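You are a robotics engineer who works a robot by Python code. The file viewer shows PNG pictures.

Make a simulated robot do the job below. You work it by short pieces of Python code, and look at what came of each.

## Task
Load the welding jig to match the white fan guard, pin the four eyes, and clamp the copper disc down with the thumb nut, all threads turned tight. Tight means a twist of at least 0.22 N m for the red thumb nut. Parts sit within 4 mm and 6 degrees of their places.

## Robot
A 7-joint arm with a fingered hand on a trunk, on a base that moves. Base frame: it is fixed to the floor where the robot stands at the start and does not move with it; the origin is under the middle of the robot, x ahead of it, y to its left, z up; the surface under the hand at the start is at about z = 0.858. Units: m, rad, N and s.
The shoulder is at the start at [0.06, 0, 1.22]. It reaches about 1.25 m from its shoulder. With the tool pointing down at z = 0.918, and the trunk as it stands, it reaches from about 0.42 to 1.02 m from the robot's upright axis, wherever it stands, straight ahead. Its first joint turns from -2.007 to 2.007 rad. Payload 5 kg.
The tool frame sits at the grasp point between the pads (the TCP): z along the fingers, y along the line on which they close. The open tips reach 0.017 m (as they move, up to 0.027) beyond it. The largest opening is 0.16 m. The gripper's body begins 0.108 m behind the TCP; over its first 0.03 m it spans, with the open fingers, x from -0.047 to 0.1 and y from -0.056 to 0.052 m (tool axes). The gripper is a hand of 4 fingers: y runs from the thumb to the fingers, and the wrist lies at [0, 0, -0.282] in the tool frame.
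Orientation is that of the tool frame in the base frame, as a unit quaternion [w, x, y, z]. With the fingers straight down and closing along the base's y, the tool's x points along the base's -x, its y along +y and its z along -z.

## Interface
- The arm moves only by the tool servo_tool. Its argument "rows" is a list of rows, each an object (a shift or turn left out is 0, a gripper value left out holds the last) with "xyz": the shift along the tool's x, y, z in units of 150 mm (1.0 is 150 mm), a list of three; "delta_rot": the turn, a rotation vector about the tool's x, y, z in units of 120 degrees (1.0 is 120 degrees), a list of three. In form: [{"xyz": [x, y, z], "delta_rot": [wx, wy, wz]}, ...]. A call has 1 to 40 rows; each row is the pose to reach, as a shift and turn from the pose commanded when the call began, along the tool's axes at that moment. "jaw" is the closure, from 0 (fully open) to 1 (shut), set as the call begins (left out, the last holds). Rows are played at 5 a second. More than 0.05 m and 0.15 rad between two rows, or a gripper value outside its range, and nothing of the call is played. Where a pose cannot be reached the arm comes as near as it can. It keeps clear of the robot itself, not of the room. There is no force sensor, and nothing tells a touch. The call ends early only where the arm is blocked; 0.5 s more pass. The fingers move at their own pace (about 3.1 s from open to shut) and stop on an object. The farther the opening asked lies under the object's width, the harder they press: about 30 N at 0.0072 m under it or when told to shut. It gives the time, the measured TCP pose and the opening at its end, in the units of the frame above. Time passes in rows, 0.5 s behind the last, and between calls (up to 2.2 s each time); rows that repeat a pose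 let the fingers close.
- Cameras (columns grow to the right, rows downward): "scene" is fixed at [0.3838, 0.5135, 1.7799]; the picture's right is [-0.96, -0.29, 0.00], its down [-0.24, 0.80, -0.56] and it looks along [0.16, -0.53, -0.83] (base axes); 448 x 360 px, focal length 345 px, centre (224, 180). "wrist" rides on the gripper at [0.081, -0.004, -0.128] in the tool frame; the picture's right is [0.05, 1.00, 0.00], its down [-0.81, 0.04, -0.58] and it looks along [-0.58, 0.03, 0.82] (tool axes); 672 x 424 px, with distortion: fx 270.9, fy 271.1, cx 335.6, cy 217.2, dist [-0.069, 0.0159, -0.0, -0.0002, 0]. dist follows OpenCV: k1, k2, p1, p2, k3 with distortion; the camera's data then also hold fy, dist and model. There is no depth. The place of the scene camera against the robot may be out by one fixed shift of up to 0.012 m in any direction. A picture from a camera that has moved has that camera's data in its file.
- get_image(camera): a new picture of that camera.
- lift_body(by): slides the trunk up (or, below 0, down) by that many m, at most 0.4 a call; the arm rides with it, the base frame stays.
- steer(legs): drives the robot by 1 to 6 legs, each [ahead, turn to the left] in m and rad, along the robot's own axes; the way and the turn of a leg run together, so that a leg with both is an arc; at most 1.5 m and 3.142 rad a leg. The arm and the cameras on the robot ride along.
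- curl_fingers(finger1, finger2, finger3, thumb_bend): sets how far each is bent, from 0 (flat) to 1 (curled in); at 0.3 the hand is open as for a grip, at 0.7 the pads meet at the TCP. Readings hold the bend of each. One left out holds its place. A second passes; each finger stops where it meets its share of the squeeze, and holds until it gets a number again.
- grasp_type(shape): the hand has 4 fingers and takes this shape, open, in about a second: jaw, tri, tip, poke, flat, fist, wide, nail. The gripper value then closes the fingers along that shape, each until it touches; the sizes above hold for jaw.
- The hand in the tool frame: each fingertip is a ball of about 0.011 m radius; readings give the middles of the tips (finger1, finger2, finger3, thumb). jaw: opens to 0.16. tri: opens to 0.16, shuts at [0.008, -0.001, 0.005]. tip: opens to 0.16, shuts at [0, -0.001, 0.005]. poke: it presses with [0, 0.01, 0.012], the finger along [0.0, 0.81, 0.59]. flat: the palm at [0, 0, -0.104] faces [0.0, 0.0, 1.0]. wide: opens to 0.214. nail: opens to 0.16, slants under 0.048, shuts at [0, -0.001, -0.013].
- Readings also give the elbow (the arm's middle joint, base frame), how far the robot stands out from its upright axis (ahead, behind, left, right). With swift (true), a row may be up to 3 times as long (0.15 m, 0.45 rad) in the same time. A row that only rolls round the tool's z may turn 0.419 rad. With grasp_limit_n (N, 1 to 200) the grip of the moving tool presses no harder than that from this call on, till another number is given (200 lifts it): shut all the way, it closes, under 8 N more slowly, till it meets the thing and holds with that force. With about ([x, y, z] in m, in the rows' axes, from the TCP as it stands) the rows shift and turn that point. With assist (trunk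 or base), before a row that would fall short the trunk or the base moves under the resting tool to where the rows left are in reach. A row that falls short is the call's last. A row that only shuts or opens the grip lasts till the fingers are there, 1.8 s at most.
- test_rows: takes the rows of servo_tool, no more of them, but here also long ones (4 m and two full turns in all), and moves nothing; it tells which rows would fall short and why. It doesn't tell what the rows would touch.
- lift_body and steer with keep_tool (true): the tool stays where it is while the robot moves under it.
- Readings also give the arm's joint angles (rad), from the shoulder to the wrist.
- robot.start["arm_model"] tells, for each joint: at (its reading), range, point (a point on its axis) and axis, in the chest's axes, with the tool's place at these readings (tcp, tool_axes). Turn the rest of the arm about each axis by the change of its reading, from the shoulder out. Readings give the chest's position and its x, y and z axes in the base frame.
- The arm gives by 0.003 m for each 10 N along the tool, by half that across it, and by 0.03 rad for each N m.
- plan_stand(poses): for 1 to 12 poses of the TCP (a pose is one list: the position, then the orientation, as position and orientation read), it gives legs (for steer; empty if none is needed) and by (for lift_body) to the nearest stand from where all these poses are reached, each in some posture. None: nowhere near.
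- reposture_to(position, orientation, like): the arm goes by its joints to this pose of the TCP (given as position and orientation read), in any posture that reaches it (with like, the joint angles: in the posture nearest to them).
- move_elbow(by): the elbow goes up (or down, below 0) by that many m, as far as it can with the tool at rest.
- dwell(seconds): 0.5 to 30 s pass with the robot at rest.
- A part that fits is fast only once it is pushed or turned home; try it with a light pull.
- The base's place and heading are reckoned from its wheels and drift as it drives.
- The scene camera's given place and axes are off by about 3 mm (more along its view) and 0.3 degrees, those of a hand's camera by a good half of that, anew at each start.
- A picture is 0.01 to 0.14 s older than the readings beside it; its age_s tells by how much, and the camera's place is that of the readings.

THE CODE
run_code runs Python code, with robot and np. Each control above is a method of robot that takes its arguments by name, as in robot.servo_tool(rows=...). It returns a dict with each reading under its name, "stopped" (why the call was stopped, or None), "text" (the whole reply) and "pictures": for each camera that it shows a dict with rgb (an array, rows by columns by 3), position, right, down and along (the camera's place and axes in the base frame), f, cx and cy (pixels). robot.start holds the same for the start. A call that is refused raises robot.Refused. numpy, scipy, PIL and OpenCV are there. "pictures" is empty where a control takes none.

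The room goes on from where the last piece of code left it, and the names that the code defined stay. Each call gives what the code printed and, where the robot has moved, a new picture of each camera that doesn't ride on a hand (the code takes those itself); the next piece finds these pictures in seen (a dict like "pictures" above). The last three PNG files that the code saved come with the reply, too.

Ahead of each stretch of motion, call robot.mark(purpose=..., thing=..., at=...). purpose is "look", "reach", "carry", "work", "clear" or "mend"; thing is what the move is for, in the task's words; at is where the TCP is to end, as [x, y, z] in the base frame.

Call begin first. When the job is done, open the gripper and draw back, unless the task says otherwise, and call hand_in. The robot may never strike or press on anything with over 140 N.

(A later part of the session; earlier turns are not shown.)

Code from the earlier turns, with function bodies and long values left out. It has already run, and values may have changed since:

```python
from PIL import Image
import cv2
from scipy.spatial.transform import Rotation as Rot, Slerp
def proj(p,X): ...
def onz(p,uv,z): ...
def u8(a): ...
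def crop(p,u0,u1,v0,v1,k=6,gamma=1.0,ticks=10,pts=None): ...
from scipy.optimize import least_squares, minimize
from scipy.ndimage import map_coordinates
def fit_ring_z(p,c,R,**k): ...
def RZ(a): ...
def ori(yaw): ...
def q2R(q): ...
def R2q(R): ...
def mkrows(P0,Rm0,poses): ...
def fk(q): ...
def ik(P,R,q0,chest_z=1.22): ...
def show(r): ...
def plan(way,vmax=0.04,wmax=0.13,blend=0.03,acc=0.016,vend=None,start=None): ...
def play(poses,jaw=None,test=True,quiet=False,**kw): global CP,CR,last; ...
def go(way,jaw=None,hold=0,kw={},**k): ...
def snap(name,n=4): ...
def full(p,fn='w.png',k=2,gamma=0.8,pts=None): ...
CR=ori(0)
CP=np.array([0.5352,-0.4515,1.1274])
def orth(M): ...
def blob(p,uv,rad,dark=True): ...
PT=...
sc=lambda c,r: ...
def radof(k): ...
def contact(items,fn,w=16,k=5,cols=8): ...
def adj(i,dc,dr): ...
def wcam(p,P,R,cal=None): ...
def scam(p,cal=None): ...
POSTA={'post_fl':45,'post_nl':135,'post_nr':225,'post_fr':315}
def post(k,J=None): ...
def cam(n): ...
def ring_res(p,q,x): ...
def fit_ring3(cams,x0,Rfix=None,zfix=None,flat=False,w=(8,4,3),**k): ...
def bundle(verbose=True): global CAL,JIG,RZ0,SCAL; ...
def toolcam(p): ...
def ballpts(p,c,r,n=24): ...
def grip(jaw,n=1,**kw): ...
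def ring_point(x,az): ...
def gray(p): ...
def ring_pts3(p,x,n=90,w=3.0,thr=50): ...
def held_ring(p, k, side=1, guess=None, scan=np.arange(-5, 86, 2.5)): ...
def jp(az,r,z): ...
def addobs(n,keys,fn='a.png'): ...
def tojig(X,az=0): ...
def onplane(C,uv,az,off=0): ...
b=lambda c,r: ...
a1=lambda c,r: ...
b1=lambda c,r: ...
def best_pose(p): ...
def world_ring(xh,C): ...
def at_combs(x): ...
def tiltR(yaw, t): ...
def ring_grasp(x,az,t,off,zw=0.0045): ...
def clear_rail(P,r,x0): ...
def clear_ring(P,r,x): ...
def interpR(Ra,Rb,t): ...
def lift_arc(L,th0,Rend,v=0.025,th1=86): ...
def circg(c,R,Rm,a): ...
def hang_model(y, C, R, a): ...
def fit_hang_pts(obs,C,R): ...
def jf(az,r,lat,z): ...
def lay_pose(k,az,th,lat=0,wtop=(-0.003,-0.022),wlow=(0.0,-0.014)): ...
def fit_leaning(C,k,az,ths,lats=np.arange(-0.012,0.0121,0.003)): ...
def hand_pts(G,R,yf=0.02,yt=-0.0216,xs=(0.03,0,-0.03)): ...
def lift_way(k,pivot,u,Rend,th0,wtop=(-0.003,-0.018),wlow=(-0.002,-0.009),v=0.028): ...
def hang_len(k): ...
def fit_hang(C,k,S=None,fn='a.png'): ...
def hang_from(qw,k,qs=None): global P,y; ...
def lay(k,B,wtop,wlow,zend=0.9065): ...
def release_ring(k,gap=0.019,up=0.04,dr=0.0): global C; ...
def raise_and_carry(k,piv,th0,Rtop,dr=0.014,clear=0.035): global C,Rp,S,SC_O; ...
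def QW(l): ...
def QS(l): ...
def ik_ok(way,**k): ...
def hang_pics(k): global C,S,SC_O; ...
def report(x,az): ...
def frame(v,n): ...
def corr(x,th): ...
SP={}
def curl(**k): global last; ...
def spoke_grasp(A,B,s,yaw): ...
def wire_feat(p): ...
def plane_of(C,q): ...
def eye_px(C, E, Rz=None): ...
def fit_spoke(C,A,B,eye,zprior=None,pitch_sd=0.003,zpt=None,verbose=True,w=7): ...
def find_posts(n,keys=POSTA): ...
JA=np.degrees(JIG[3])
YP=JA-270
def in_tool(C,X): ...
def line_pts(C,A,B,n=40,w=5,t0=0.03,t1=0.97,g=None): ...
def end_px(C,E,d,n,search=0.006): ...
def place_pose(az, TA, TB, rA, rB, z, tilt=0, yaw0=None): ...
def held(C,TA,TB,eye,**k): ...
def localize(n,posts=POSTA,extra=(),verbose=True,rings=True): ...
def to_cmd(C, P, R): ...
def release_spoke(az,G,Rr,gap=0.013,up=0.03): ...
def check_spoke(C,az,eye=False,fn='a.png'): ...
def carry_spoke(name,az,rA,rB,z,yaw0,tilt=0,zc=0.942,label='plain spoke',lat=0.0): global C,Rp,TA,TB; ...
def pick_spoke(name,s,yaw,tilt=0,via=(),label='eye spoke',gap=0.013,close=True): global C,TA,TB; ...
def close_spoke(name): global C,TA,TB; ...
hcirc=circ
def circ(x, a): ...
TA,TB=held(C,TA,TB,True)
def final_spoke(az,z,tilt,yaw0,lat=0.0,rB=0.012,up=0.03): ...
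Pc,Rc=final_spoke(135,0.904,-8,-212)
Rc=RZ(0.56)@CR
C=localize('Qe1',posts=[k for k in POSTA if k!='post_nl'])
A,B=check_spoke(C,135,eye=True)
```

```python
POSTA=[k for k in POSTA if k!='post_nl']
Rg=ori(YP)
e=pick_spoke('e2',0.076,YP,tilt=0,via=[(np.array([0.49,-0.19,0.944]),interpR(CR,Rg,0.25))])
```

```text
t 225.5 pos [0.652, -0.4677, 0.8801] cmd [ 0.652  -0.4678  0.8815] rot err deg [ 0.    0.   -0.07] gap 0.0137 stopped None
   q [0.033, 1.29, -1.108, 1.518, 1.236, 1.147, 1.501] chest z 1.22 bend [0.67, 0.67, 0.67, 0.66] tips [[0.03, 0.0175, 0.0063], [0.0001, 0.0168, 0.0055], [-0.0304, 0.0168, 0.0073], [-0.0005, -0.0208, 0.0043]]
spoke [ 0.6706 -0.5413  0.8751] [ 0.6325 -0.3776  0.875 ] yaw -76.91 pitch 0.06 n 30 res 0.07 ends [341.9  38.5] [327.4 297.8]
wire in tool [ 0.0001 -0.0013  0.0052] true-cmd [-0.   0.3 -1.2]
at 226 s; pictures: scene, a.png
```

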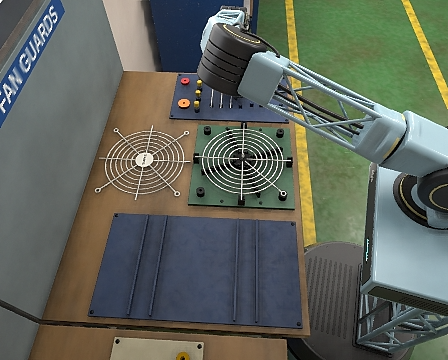

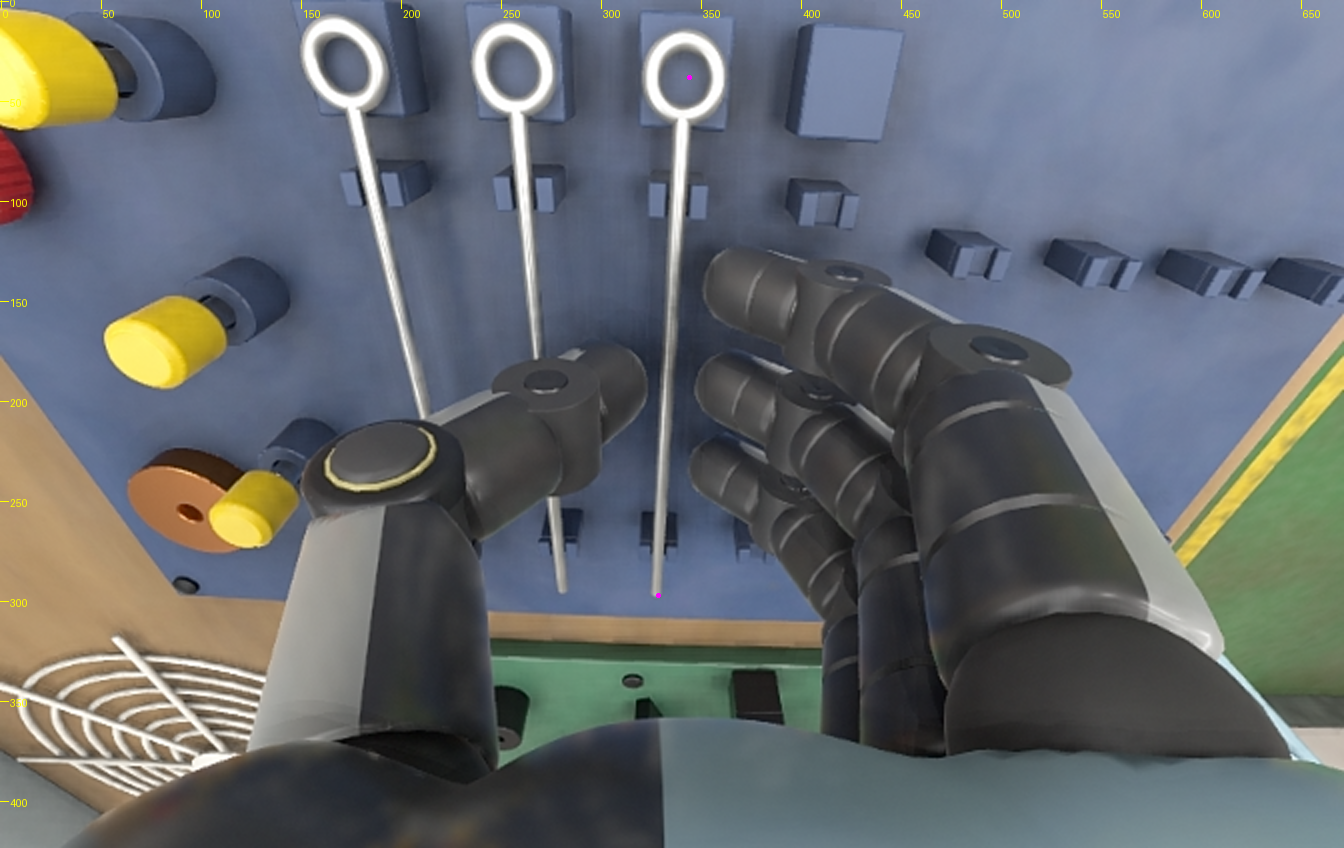

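```python
close_spoke('e2')
```

```text
t 226.9 pos [0.6521, -0.4677, 0.8806] cmd [ 0.652  -0.4678  0.8815] rot err deg [ 0.    0.   -0.07] gap 0.0003 stopped None
   q [0.033, 1.288, -1.11, 1.518, 1.236, 1.147, 1.501] chest z 1.22 bend [0.7, 0.7, 0.7, 0.69] tips [[0.0308, 0.0092, 0.0063], [-0.0005, 0.01, 0.0068], [-0.0298, 0.0093, 0.006], [0.0002, -0.0127, 0.0037]]
prior [ 0.0758 -0.0014  0.0059] [-0.0922 -0.0013  0.0061]
spoke [-0.0766 -0.0001 -0.0061] [ 0.0914 -0.0021 -0.0061] yaw 179.32 pitch 0.01 n 24 res 0.08 ends [345.   37.2] [326.3 296.9]
in hand [ 0.0766 -0.0001  0.0061] [-0.0914 -0.0021  0.0061]
at 227 s; pictures: scene, b.png
```

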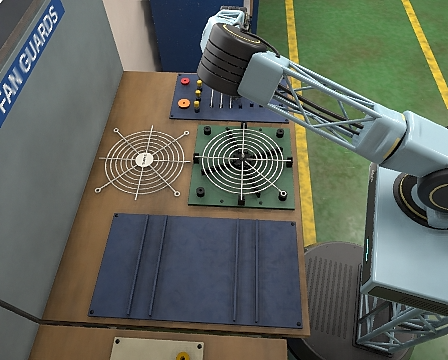

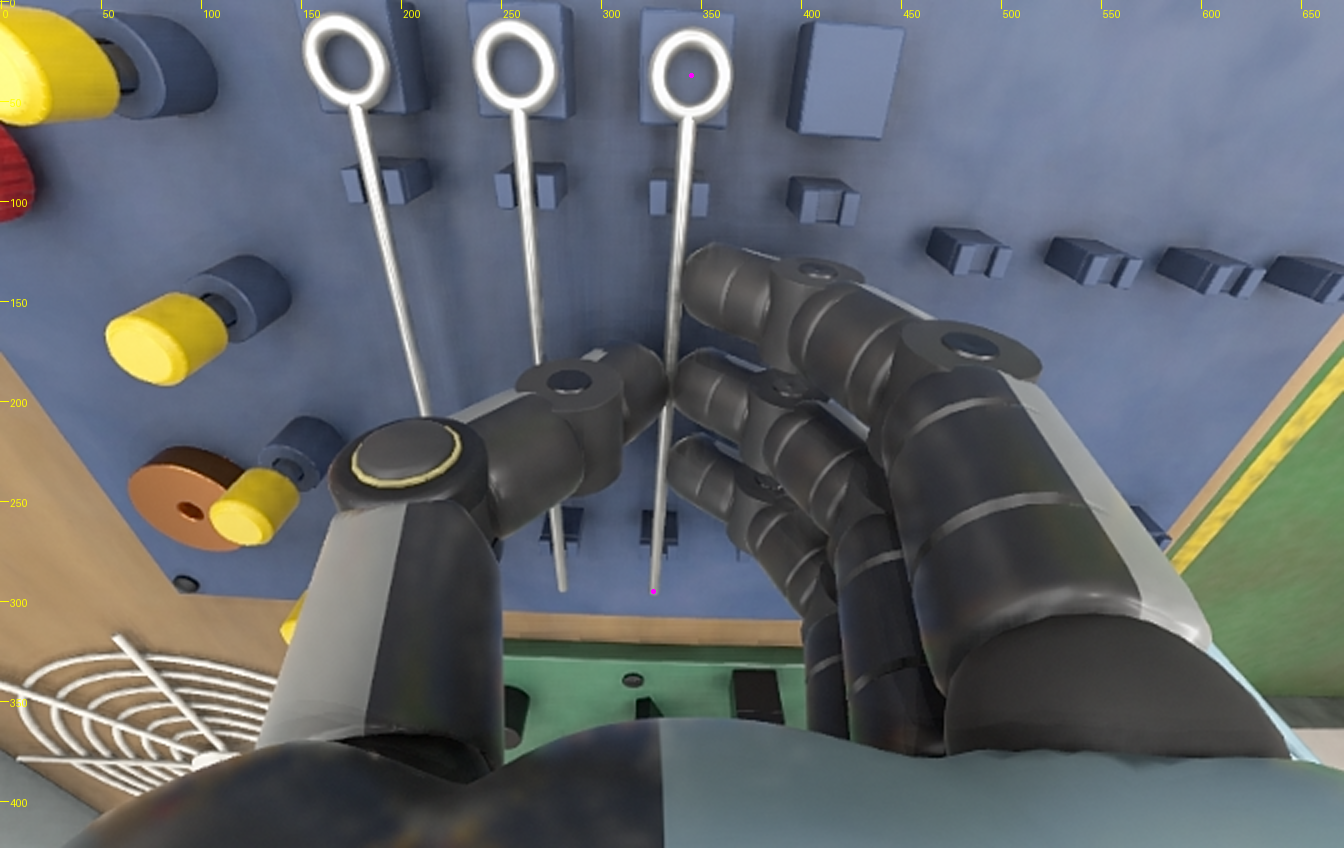

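```python
C2=localize('P2e1',extra=[]); a,b=held(C2,np.array([-0.08,-0.002,0.004]),np.array([0.088,0.001,0.004]),True); print('e1 before release',tojig(C2['P']+C2['R']@a,135),tojig(C2['P']+C2['R']@b,135))
carry_spoke('e2',45,0.180,0.012,0.9045,-122,tilt=-4,label='eye spoke',lat=-0.0005)
```

```text
loc P2e1 posts 0 ring pts 70 d [-0.2  0.3 -0.1  0.4 -0.   0.1] res [] true-cmd [-209.4  361.8   22.3]
spoke [ 0.0801 -0.0021 -0.004 ] [-0.0878  0.0011 -0.004 ] yaw -1.07 pitch -0.0 n 19 res 0.1 ends [327.5 287.6] [350.2   4.8]
e1 before release [ 1.804e-01 -2.000e-04  8.992e-01] [1.240e-02 4.000e-04 9.003e-01]
t 233.1 pos [0.5843, -0.0708, 0.9043] cmd [ 0.5834 -0.0716  0.9045] rot err deg [-0.01 -0.12  0.05] gap 0.0004 stopped None
   q [-0.515, 0.766, -0.757, 2.208, 1.11, 0.525, -0.555] chest z 1.2201 bend [0.7, 0.7, 0.7, 0.69] tips [[0.0308, 0.0092, 0.0063], [-0.0005, 0.01, 0.0068], [-0.0298, 0.0093, 0.006], [0.0002, -0.0127, 0.0037]]
loc Pe2 posts 0 ring pts 51 d [-0.5  0.5  0.   0.2  0.2 -0.3] res [] true-cmd [ 0.3  1.2 -0.1]
spoke [-0.0761 -0.0001 -0.0065] [ 0.0919 -0.0018 -0.0067] yaw 179.44 pitch 0.06 n 22 res 0.07 ends [345.7  38.5] [326.8 296.7]
[ 1.807e-01 -2.000e-04  8.981e-01] [ 1.270e-02 -4.000e-04  8.975e-01]
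at 233 s; pictures: scene, w.png
```

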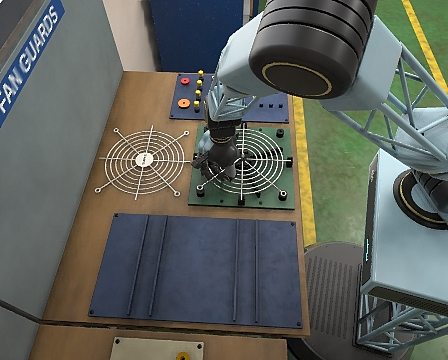

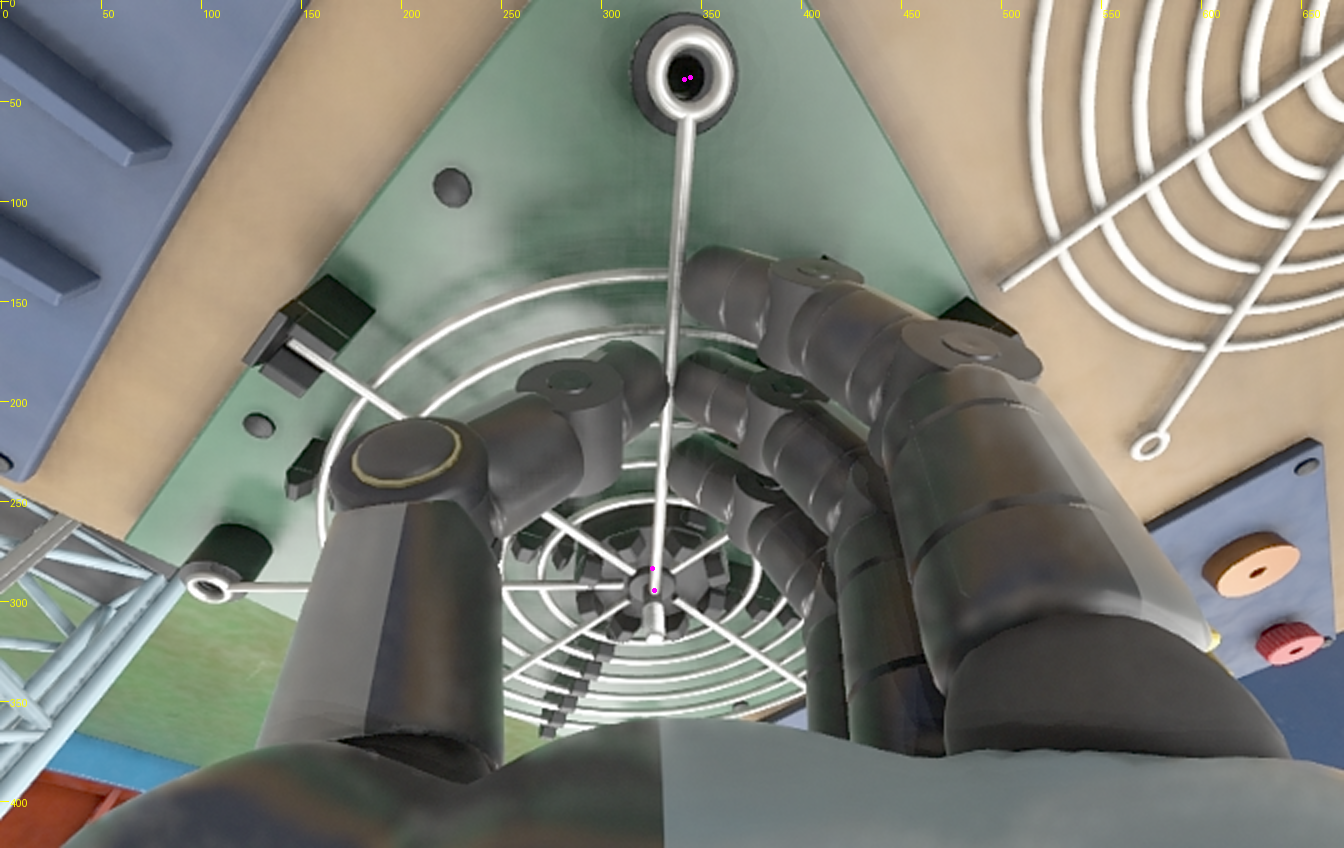

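```python
def hole_px(C,key):
    u0=proj(C,PT[key]); d=(PT[key]-C['position'])@C['along']; g=C['rgb'].astype(np.float32).mean(2)
    a=np.linspace(0,2*np.pi,36,endpoint=False); U=np.stack([np.cos(a),np.sin(a),0*a],-1); g=np.clip(g,0,np.percentile(map_coordinates(g,proj(C,PT[key]+0.0048*U).T[::-1],order=1),30))
    def sc(e):
        X=PT[key]+[e[0]*1e-3,e[1]*1e-3,0]; f=lambda r:map_coordinates(g,proj(C,X+r*U).T[::-1],order=1,mode='nearest').mean()
        return f(0.0037)+f(0.0033)-f(0.0045)-f(0.0049)
    r=minimize(sc,[0,0],method='Nelder-Mead',options=dict(xatol=0.01,initial_simplex=np.array([[0,0],[.5,0],[0,.5]])))
    return proj(C,PT[key]+[r.x[0]*1e-3,r.x[1]*1e-3,0])
def over_post(name,key,az):
    global C,TA,TB
    uv=hole_px(C,key); C=localize(name,posts=[k for k in POSTA if k!=key],extra=[(PT[key],uv)]); A,B=C['P']+C['R']@TA,C['P']+C['R']@TB
    H=onz(C,uv,PT[key][2]); d=tojig(A,az)-tojig(H,az); print('hole',uv.round(1),'eye-hole mm',(d*1e3).round(1),'B',tojig(B,az)); return d
d=over_post('Pe2','post_fl',45)
crop(C,310,380,5,75,k=10,gamma=0.5,pts=np.vstack([hole_px(C,'post_fl'),proj(C,hcirc(PT['post_fl'],0.004,12))])).save('c.png')
if abs(d[0])<0.0006 and -0.0012<d[1]<0.0002:
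    release_spoke(45,CP.copy(),CR.copy(),up=0.032)
    POSTA=[k for k in POSTA if k!='post_fl']
    p=snap('Qe2',3); C=localize('Qe2',posts=POSTA); A,B=check_spoke(C,45,eye=True); full(C,'b.png',gamma=0.6)
```

```text
loc Pe2 posts 1 ring pts 51 d [-1.3  0.1 -0.3  0.1 -0.1  0.6] res [[-0.1, 0.1]] true-cmd [-0.6  0.8 -0.4]
hole [342.7  37.6] eye-hole mm [-0.1  0.4 14.5] B [1.190e-02 1.000e-04 8.971e-01]
at 233 s; pictures: c.png
```

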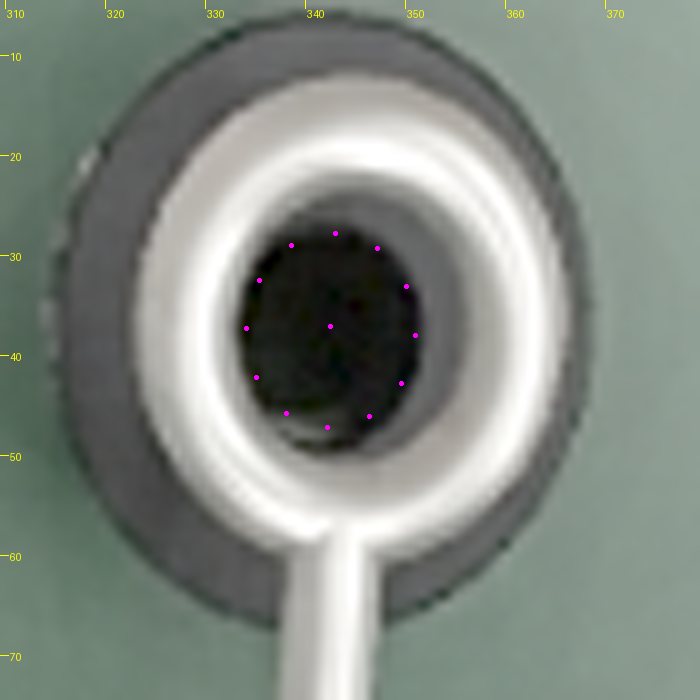

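```python
go([(CP+RZ(JA+45)@[-0.0003,-0.0009,-0.001],CR.copy(),0.004)],acc=0.004)
p=snap('P2e2',2)
release_spoke(45,CP.copy(),CR.copy(),up=0.032)
POSTA=[k for k in POSTA if k!='post_fl']
p=snap('Qe2',3); C=localize('Qe2',posts=POSTA); A,B=check_spoke(C,45,eye=True); full(C,'b.png',gamma=0.6)
```

```text
t 233.5 pos [0.5843, -0.072, 0.9042] cmd [ 0.584  -0.0723  0.9035] rot err deg [-0.01 -0.12 -0.1 ] gap 0.0005 stopped None
   q [-0.51, 0.766, -0.754, 2.206, 1.112, 0.524, -0.559] chest z 1.2201 bend [0.7, 0.7, 0.7, 0.69] tips [[0.0308, 0.0092, 0.0063], [-0.0005, 0.01, 0.0068], [-0.0298, 0.0093, 0.006], [0.0002, -0.0127, 0.0037]]
t 236.3 pos [0.5845, -0.0717, 0.9353] cmd [ 0.584  -0.0723  0.9355] rot err deg [ 0.05 -0.22 -0.1 ] gap 0.0115 stopped None
   q [-0.567, 0.73, -0.833, 2.21, 1.044, 0.572, -0.501] chest z 1.2206 bend [0.67, 0.67, 0.67, 0.67] tips [[0.031, 0.0173, 0.0062], [0.0003, 0.0168, 0.0066], [-0.0303, 0.0166, 0.007], [-0.0003, -0.0191, 0.0049]]
loc Qe2 posts 0 ring pts 70 d [-0.4  0.3 -0.3  0.5 -0.  -0.2] res [] true-cmd [-0.2  0.5 -0.1]
spoke [ 0.6254 -0.007   0.885 ] [ 0.5356 -0.149   0.8849] yaw 57.69 pitch 0.03 n 18 res 0.03 ends [339.7  35.2] [324.7 256.9]
45 [ 0.1805 -0.0027  0.885 ] [ 0.0125 -0.0014  0.8849]
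at 236 s; pictures: scene, a.png, b.png
```

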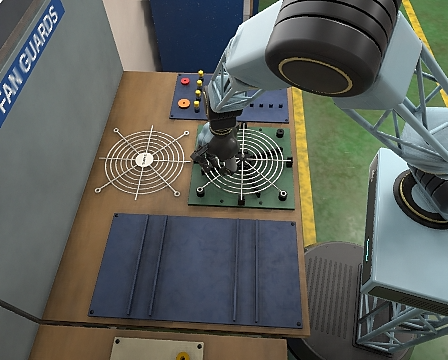

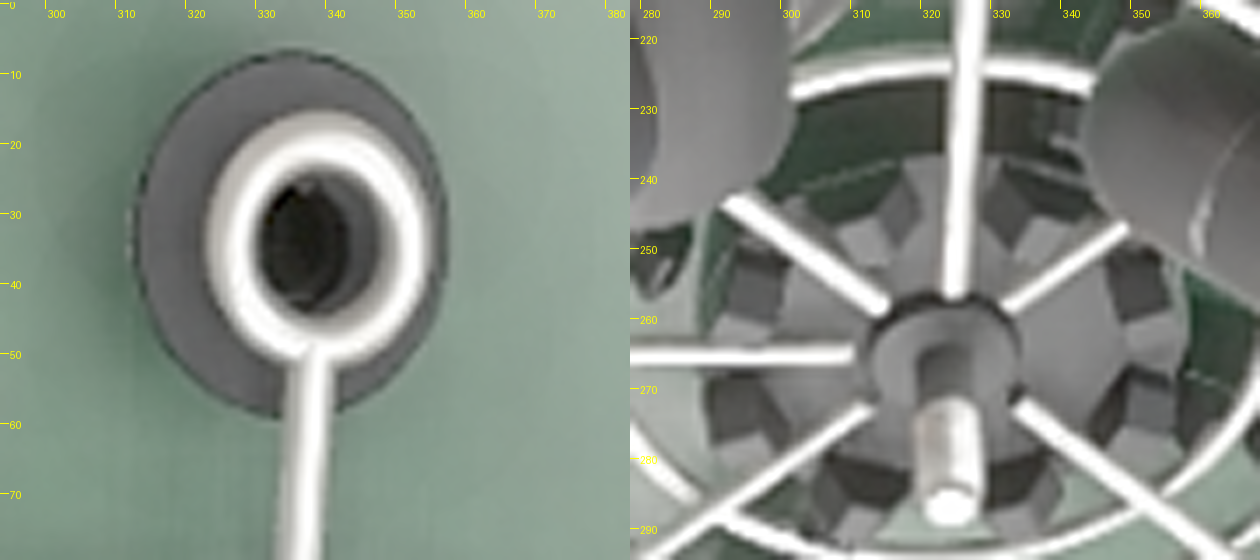

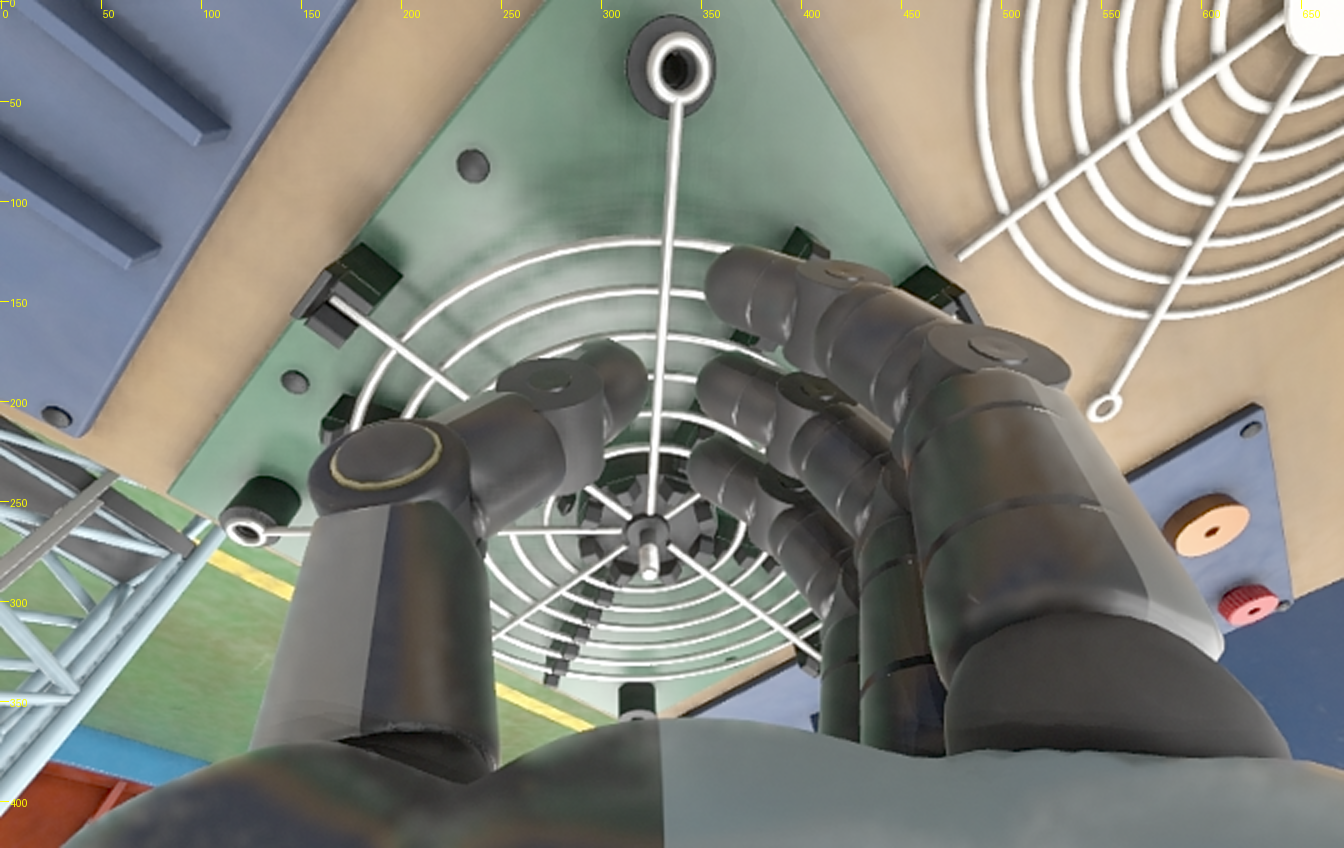

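```python
EYE={135:None}
EYEOFF={135:(0.0,0.0),45:(0.0,-0.0021)}
for k in ('e3','e4'):
    a,b=fit_spoke(cam('Ke2'),*SP[k],True,zprior=(0.8758,0.0006),w=4); print(k,((a-SP[k][0])*1e3).round(1),((b-SP[k][1])*1e3).round(1))
Rg=ori(YP)
e=pick_spoke('e3',0.076,YP,tilt=0,via=[(np.array([0.615,-0.16,0.944]),interpR(CR,Rg,0.27))])
```

```text
spoke [ 0.7058 -0.5338  0.8755] [ 0.6677 -0.3701  0.8754] yaw -76.9 pitch 0.04 n 13 res 0.08 ends [256.7  32.9] [280.9 295.6]
e3 [ 1.1 -0.5 -0.6] [ 1.3 -0.4 -0.7]
spoke [ 0.7409 -0.5255  0.8758] [ 0.7027 -0.3619  0.8758] yaw -76.87 pitch 0.0 n 0 res nan ends [171.7  30.3] None
e4 [ 1.2 -0.2 -0.2] [ 1.1 -0.3 -0.2]
t 241.4 pos [0.6868, -0.4592, 0.8818] cmd [ 0.6869 -0.4594  0.8818] rot err deg [ 0.    0.   -0.32] gap 0.0115 stopped None
   q [0.024, 1.316, -1.121, 1.44, 1.236, 1.178, 1.578] chest z 1.2196 bend [0.67, 0.67, 0.67, 0.67] tips [[0.031, 0.0173, 0.0062], [0.0003, 0.0168, 0.0066], [-0.0303, 0.0166, 0.007], [-0.0003, -0.0191, 0.0049]]
spoke [ 0.7046 -0.5337  0.8752] [ 0.6669 -0.37    0.875 ] yaw -77.01 pitch 0.06 n 29 res 0.07 ends [342.5  37.1] [328.3 296.1]
wire in tool [ 0.0006 -0.0007  0.0065] true-cmd [-0.3  0.1 -0. ]
at 241 s; pictures: scene, a.png
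```

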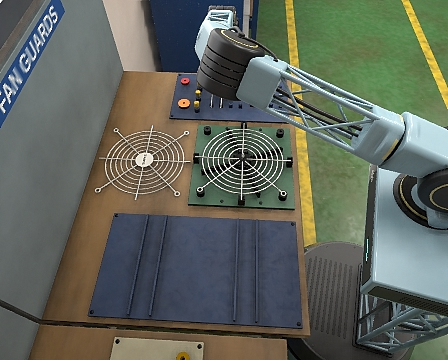

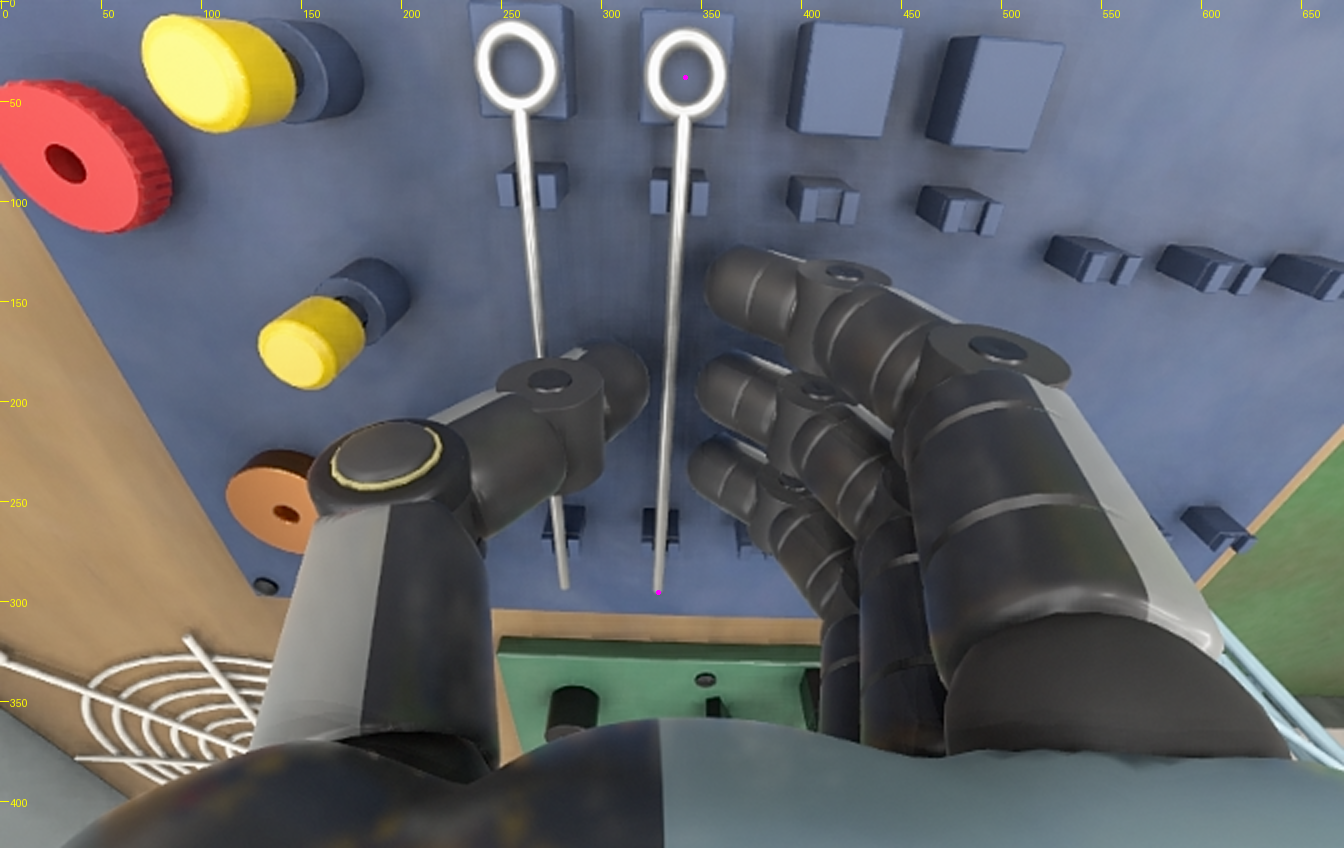

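```python
close_spoke('e3')
```

```text
t 242.8 pos [0.687, -0.4596, 0.8817] cmd [ 0.6869 -0.4594  0.8818] rot err deg [ 0.    0.   -0.32] gap 0.0004 stopped None
   q [0.024, 1.314, -1.121, 1.44, 1.236, 1.178, 1.578] chest z 1.2196 bend [0.7, 0.7, 0.7, 0.7] tips [[0.0298, 0.0115, 0.006], [0.0006, 0.0113, 0.0057], [-0.0298, 0.0106, 0.0056], [-0.0003, -0.0116, 0.0036]]
prior [ 0.0762 -0.0009  0.0065] [-0.0918 -0.0003  0.0067]
spoke [-0.0761 -0.0001 -0.0067] [ 0.0919  0.0004 -0.0067] yaw -179.82 pitch 0.01 n 26 res 0.06 ends [344.8  38.6] [329.6 296.8]
in hand [ 0.0761 -0.0001  0.0067] [-0.0919  0.0004  0.0067]
at 243 s; pictures: scene, b.png
```

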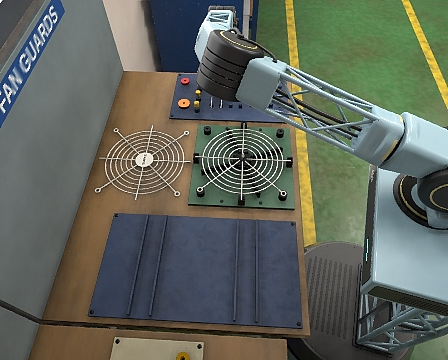

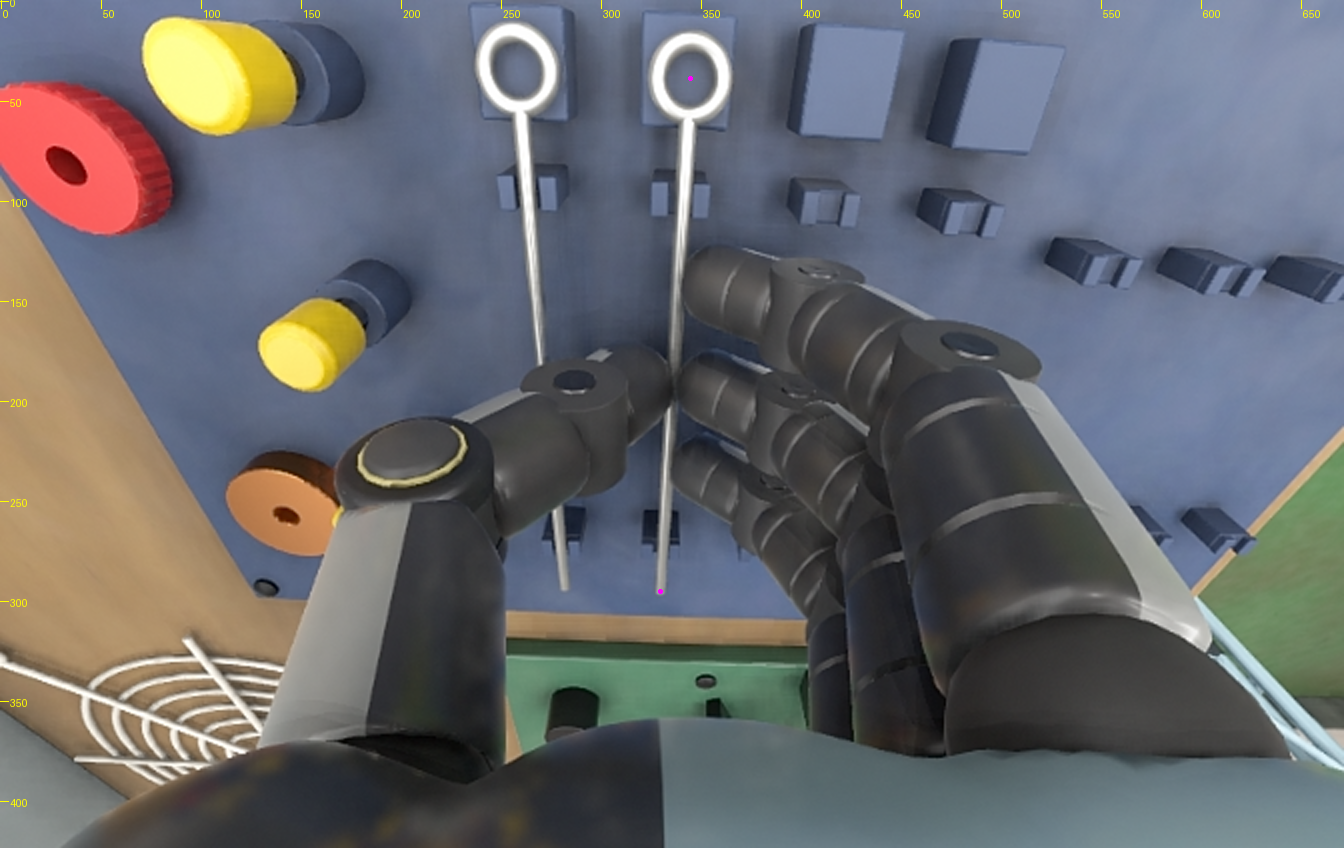

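```python
carry_spoke('e3',-135,0.180,0.012,0.9035,-302,tilt=-3,label='eye spoke',lat=0.0)
d=over_post('Pe3','post_nr',-135)
def zoom_eye(C,key,fn='c.png',k=10,r=35):
    u,v=proj(C,PT[key]).astype(int); v=max(v,r); crop(C,u-r,u+r,v-r,v+r,k=k,gamma=0.5,pts=np.vstack([proj(C,hcirc(PT[key],0.0043,12)),proj(C,hcirc(C['P']+C['R']@TA,0.009,24))])).save(fn)
zoom_eye(C,'post_nr')
```

```text
t 246.5 pos [0.4729, -0.2479, 0.9031] cmd [ 0.4734 -0.2474  0.9035] rot err deg [0.04 0.19 0.25] gap 0.0 stopped None
   q [-0.422, 1.166, -1.234, 2.239, 1.375, 1.089, 2.011] chest z 1.2193 bend [0.7, 0.7, 0.7, 0.7] tips [[0.0298, 0.0115, 0.006], [0.0006, 0.0113, 0.0057], [-0.0298, 0.0106, 0.0056], [-0.0003, -0.0116, 0.0036]]
loc Pe3 posts 1 ring pts 64 d [ 0.3  0.2  0.3 -0.  -0.9  1.3] res [[0.1, 0.2]] true-cmd [-0.5  0.2  0.3]
spoke [-0.0761 -0.0007 -0.0065] [ 0.0919  0.0007 -0.0064] yaw -179.54 pitch -0.03 n 18 res 0.04 ends [343.6  38.4] [329.9 297.2]
[1.801e-01 4.000e-04 8.974e-01] [ 0.0121 -0.0012  0.8973]
loc Pe3 posts 2 ring pts 64 d [ 0.4  0.4  0.2 -0.1 -1.1  0.4] res [[0.0, 0.2], [0.0, 0.1]] true-cmd [-0.4  0.4  0.2]
hole [341.9  37.5] eye-hole mm [-0.1  0.4 14.1] B [ 0.0119 -0.0011  0.8972]
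at 247 s; pictures: scene, w.png, c.png
```

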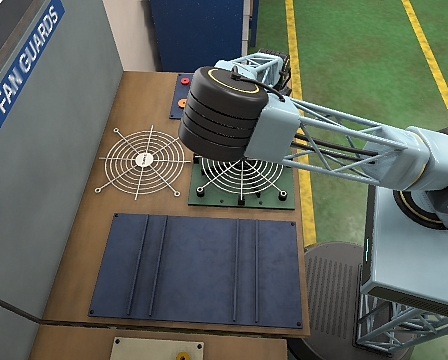

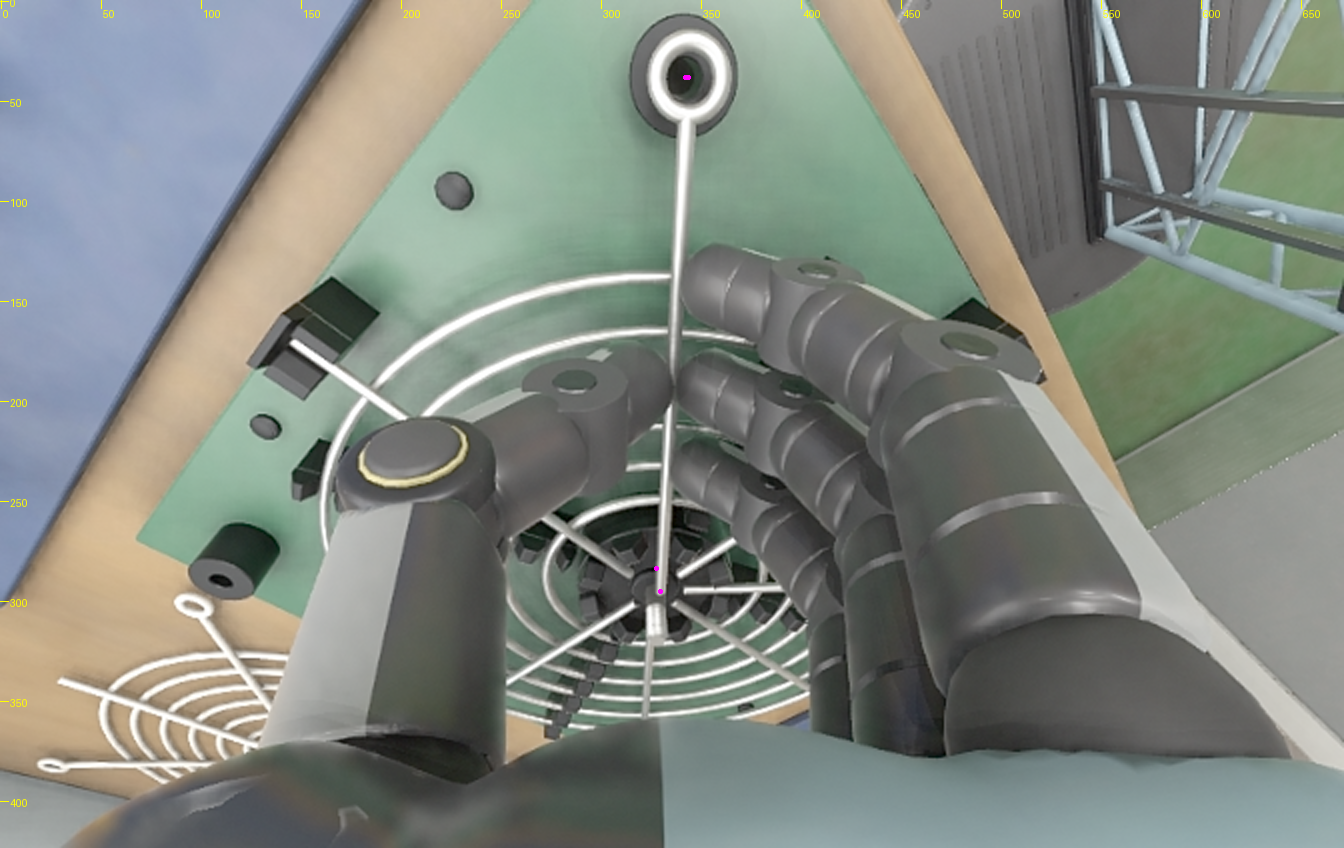

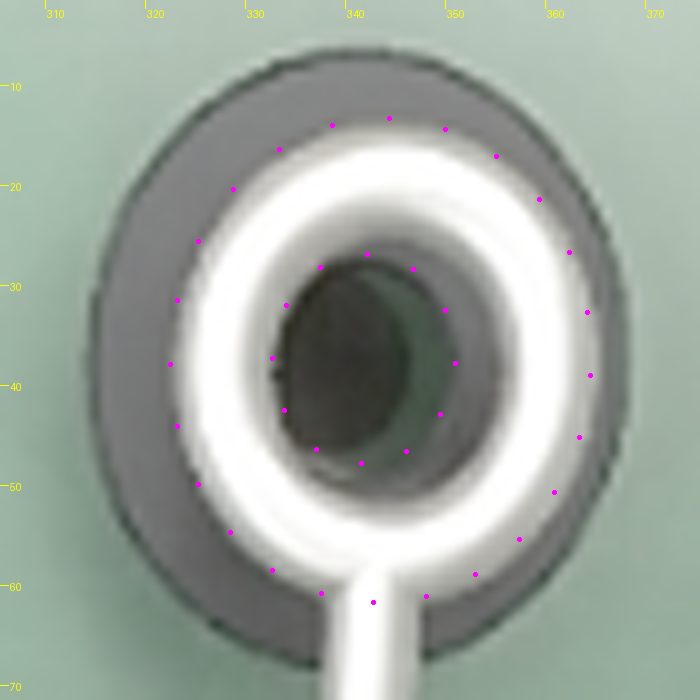

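```python
release_spoke(-135,CP.copy(),CR.copy(),up=0.033)
POSTA=[k for k in POSTA if k!='post_nr']
p=snap('Qe3',3); C=localize('Qe3',posts=POSTA); A,B=check_spoke(C,-135,eye=True); full(C,'b.png',gamma=0.6)
```

```text
t 249.3 pos [0.4731, -0.2463, 0.936] cmd [ 0.4734 -0.2474  0.9365] rot err deg [0.04 0.19 0.35] gap 0.0127 stopped None
   q [-0.447, 1.133, -1.29, 2.241, 1.314, 1.115, 2.039] chest z 1.2209 bend [0.67, 0.67, 0.67, 0.66] tips [[0.0302, 0.0168, 0.0068], [-0.0006, 0.0168, 0.0067], [-0.0305, 0.0166, 0.0056], [-0.0001, -0.0188, 0.0039]]
loc Qe3 posts 1 ring pts 85 d [ 0.   0.5  0.   0.  -0.3  0.4] res [[0.0, 0.1]] true-cmd [-0.1  1.2 -0.4]
spoke [ 0.4325 -0.3112  0.8854] [ 0.521  -0.1685  0.8853] yaw -121.81 pitch 0.01 n 23 res 0.06 ends [338.7  35. ] [327.1 256.4]
-135 [ 1.798e-01 -6.000e-04  8.854e-01] [ 1.180e-02 -8.000e-04  8.853e-01]
at 249 s; pictures: scene, a.png, b.png
```

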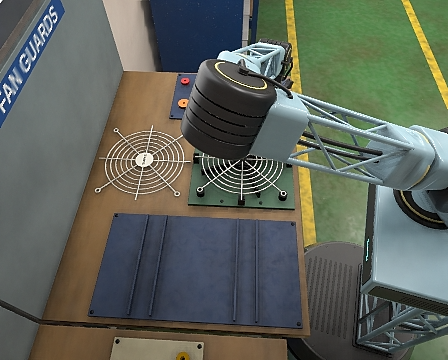

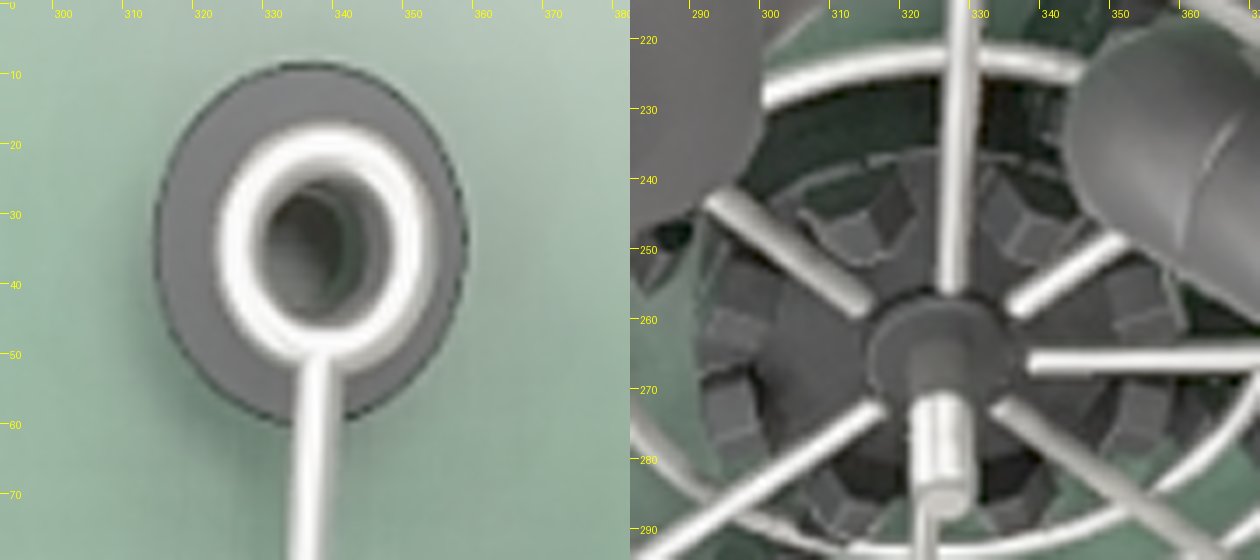

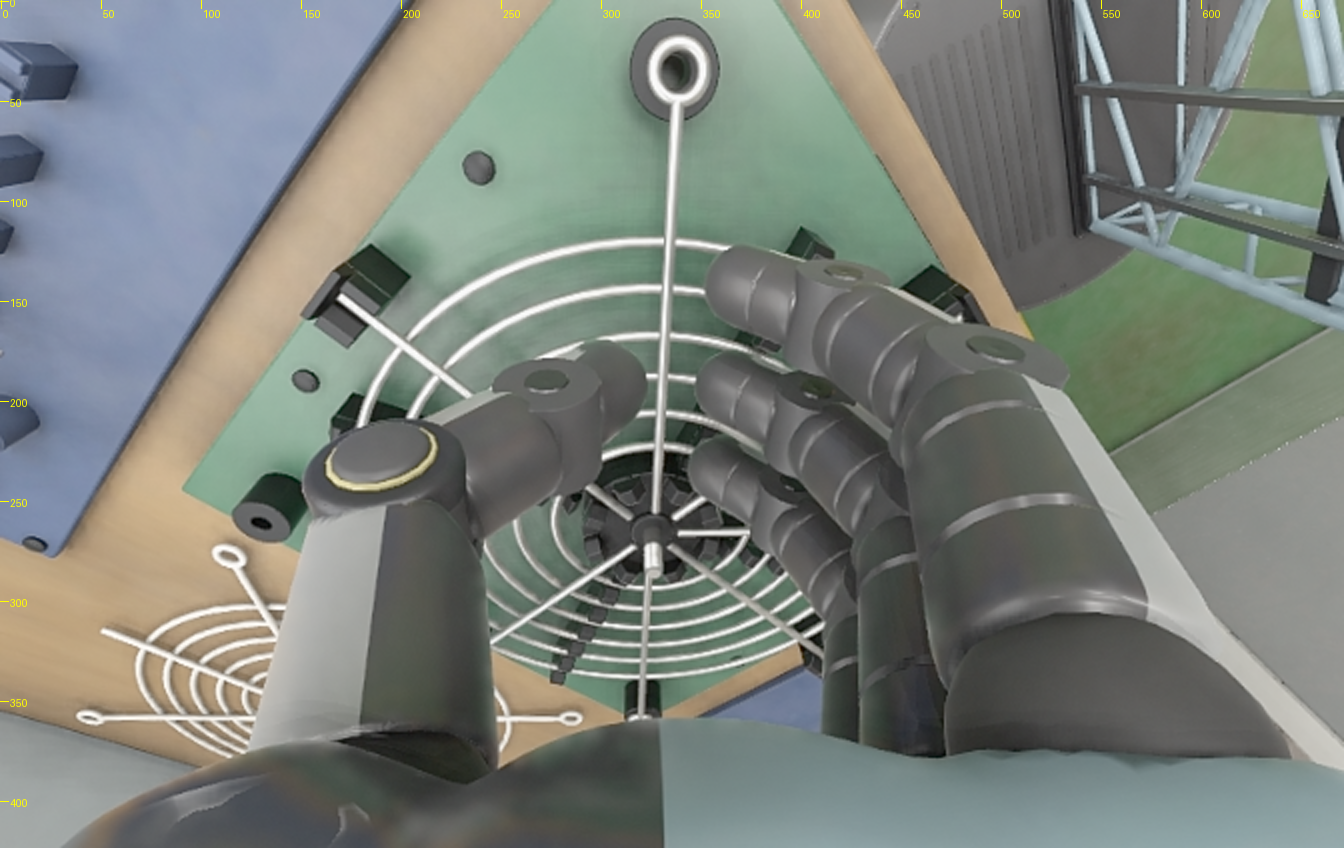

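```python
from scipy.spatial import ConvexHull
EYEOFF[-135]=(-0.0002,-0.0007)
def colmask(C,col):
    a=C['rgb'].astype(np.float32); R,G,B=a[...,0],a[...,1],a[...,2]
    if col=='y': return (np.minimum(R,G)-B)/(np.minimum(R,G)+B+20)
    if col=='r': return (R-np.maximum(G,B))/(R+np.maximum(G,B)+20)
    if col=='o': return (R-B)/(R+B+20)
def hull_of(C,X,prof,Rm=np.eye(3)):
    a=np.linspace(0,2*np.pi,40,endpoint=False); U=np.stack([np.cos(a),np.sin(a),0*a],-1)
    P=np.vstack([X+(r*U+[0,0,z])@Rm.T for r,z in prof]); uv=proj(C,P); h=ConvexHull(uv); return uv[h.vertices],h.equations
def sil_pts(C,X,prof,col,Rm=np.eye(3),w=5,step=2.5,minc=0.15):
    # sub-pixel colour edge along the normals of the expected outline
    m=cv2.GaussianBlur(colmask(C,col),(0,0),0.6); H,_=hull_of(C,X,prof,Rm); Hc=np.vstack([H,H[:1]]); s=np.r_[0,np.cumsum(np.linalg.norm(np.diff(Hc,axis=0),axis=1))]; out=[]; c=H.mean(0)
    f=lambda t:np.array([np.interp(t%s[-1],s,Hc[:,0]),np.interp(t%s[-1],s,Hc[:,1])]); lum=C['rgb'].astype(np.float32).max(2)
    for t in np.arange(0,s[-1],step):
        p=f(t); d=f(t+1)-f(t-1); n=np.array([d[1],-d[0]]); n/=np.linalg.norm(n); n*=np.sign(n@(p-c)); k=np.arange(-w,w+.01,.25); q=p+k[:,None]*n
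        if q.min()<1 or q[:,0].max()>m.shape[1]-2 or q[:,1].max()>m.shape[0]-2: continue
        v=map_coordinates(m,q.T[::-1],order=1); hi=np.median(v[:6]); lo=np.median(v[-6:])
        if hi-lo<minc or hi<0.15: continue
        mid=(hi+lo)/2; i=np.where((v[:-1]>=mid)&(v[1:]<mid))[0]
        if len(i)!=1: continue
        i=i[0]; out.append(p+n*(k[i]+0.25*(v[i]-mid)/(v[i]-v[i+1])))
    return np.array(out).reshape(-1,2)
def sil_res(C,q,X,prof,Rm=np.eye(3)):
    _,E=hull_of(C,X,prof,Rm); return (q@E[:,:2].T+E[:,2]).max(1)
PIN0=np.array([[0.789,-0.511],[0.776,-0.457],[0.763,-0.403],[0.750,-0.348]])
names=['Ge1','Ge2','Ge3','Ke3','Gp4']
prof=lambda r,h:[(r-0.001,0),(r,-0.001),(r,-h+0.0005),(r-0.0005,-h)]
ims=[]
for n in names[:3]:
    Cc=cam(n); pts=np.vstack([hull_of(Cc,np.r_[p,0.902],prof(0.0085,0.018))[0] for p in PIN0]); ims.append(crop(Cc,0,672,0,300,k=2,pts=pts,ticks=50))
K=Image.new('RGB',(1344,1800)); [K.paste(im,(0,600*i)) for i,im in enumerate(ims)]; K.save('a.png')
```

```text
at 249 s; pictures: a.png
```

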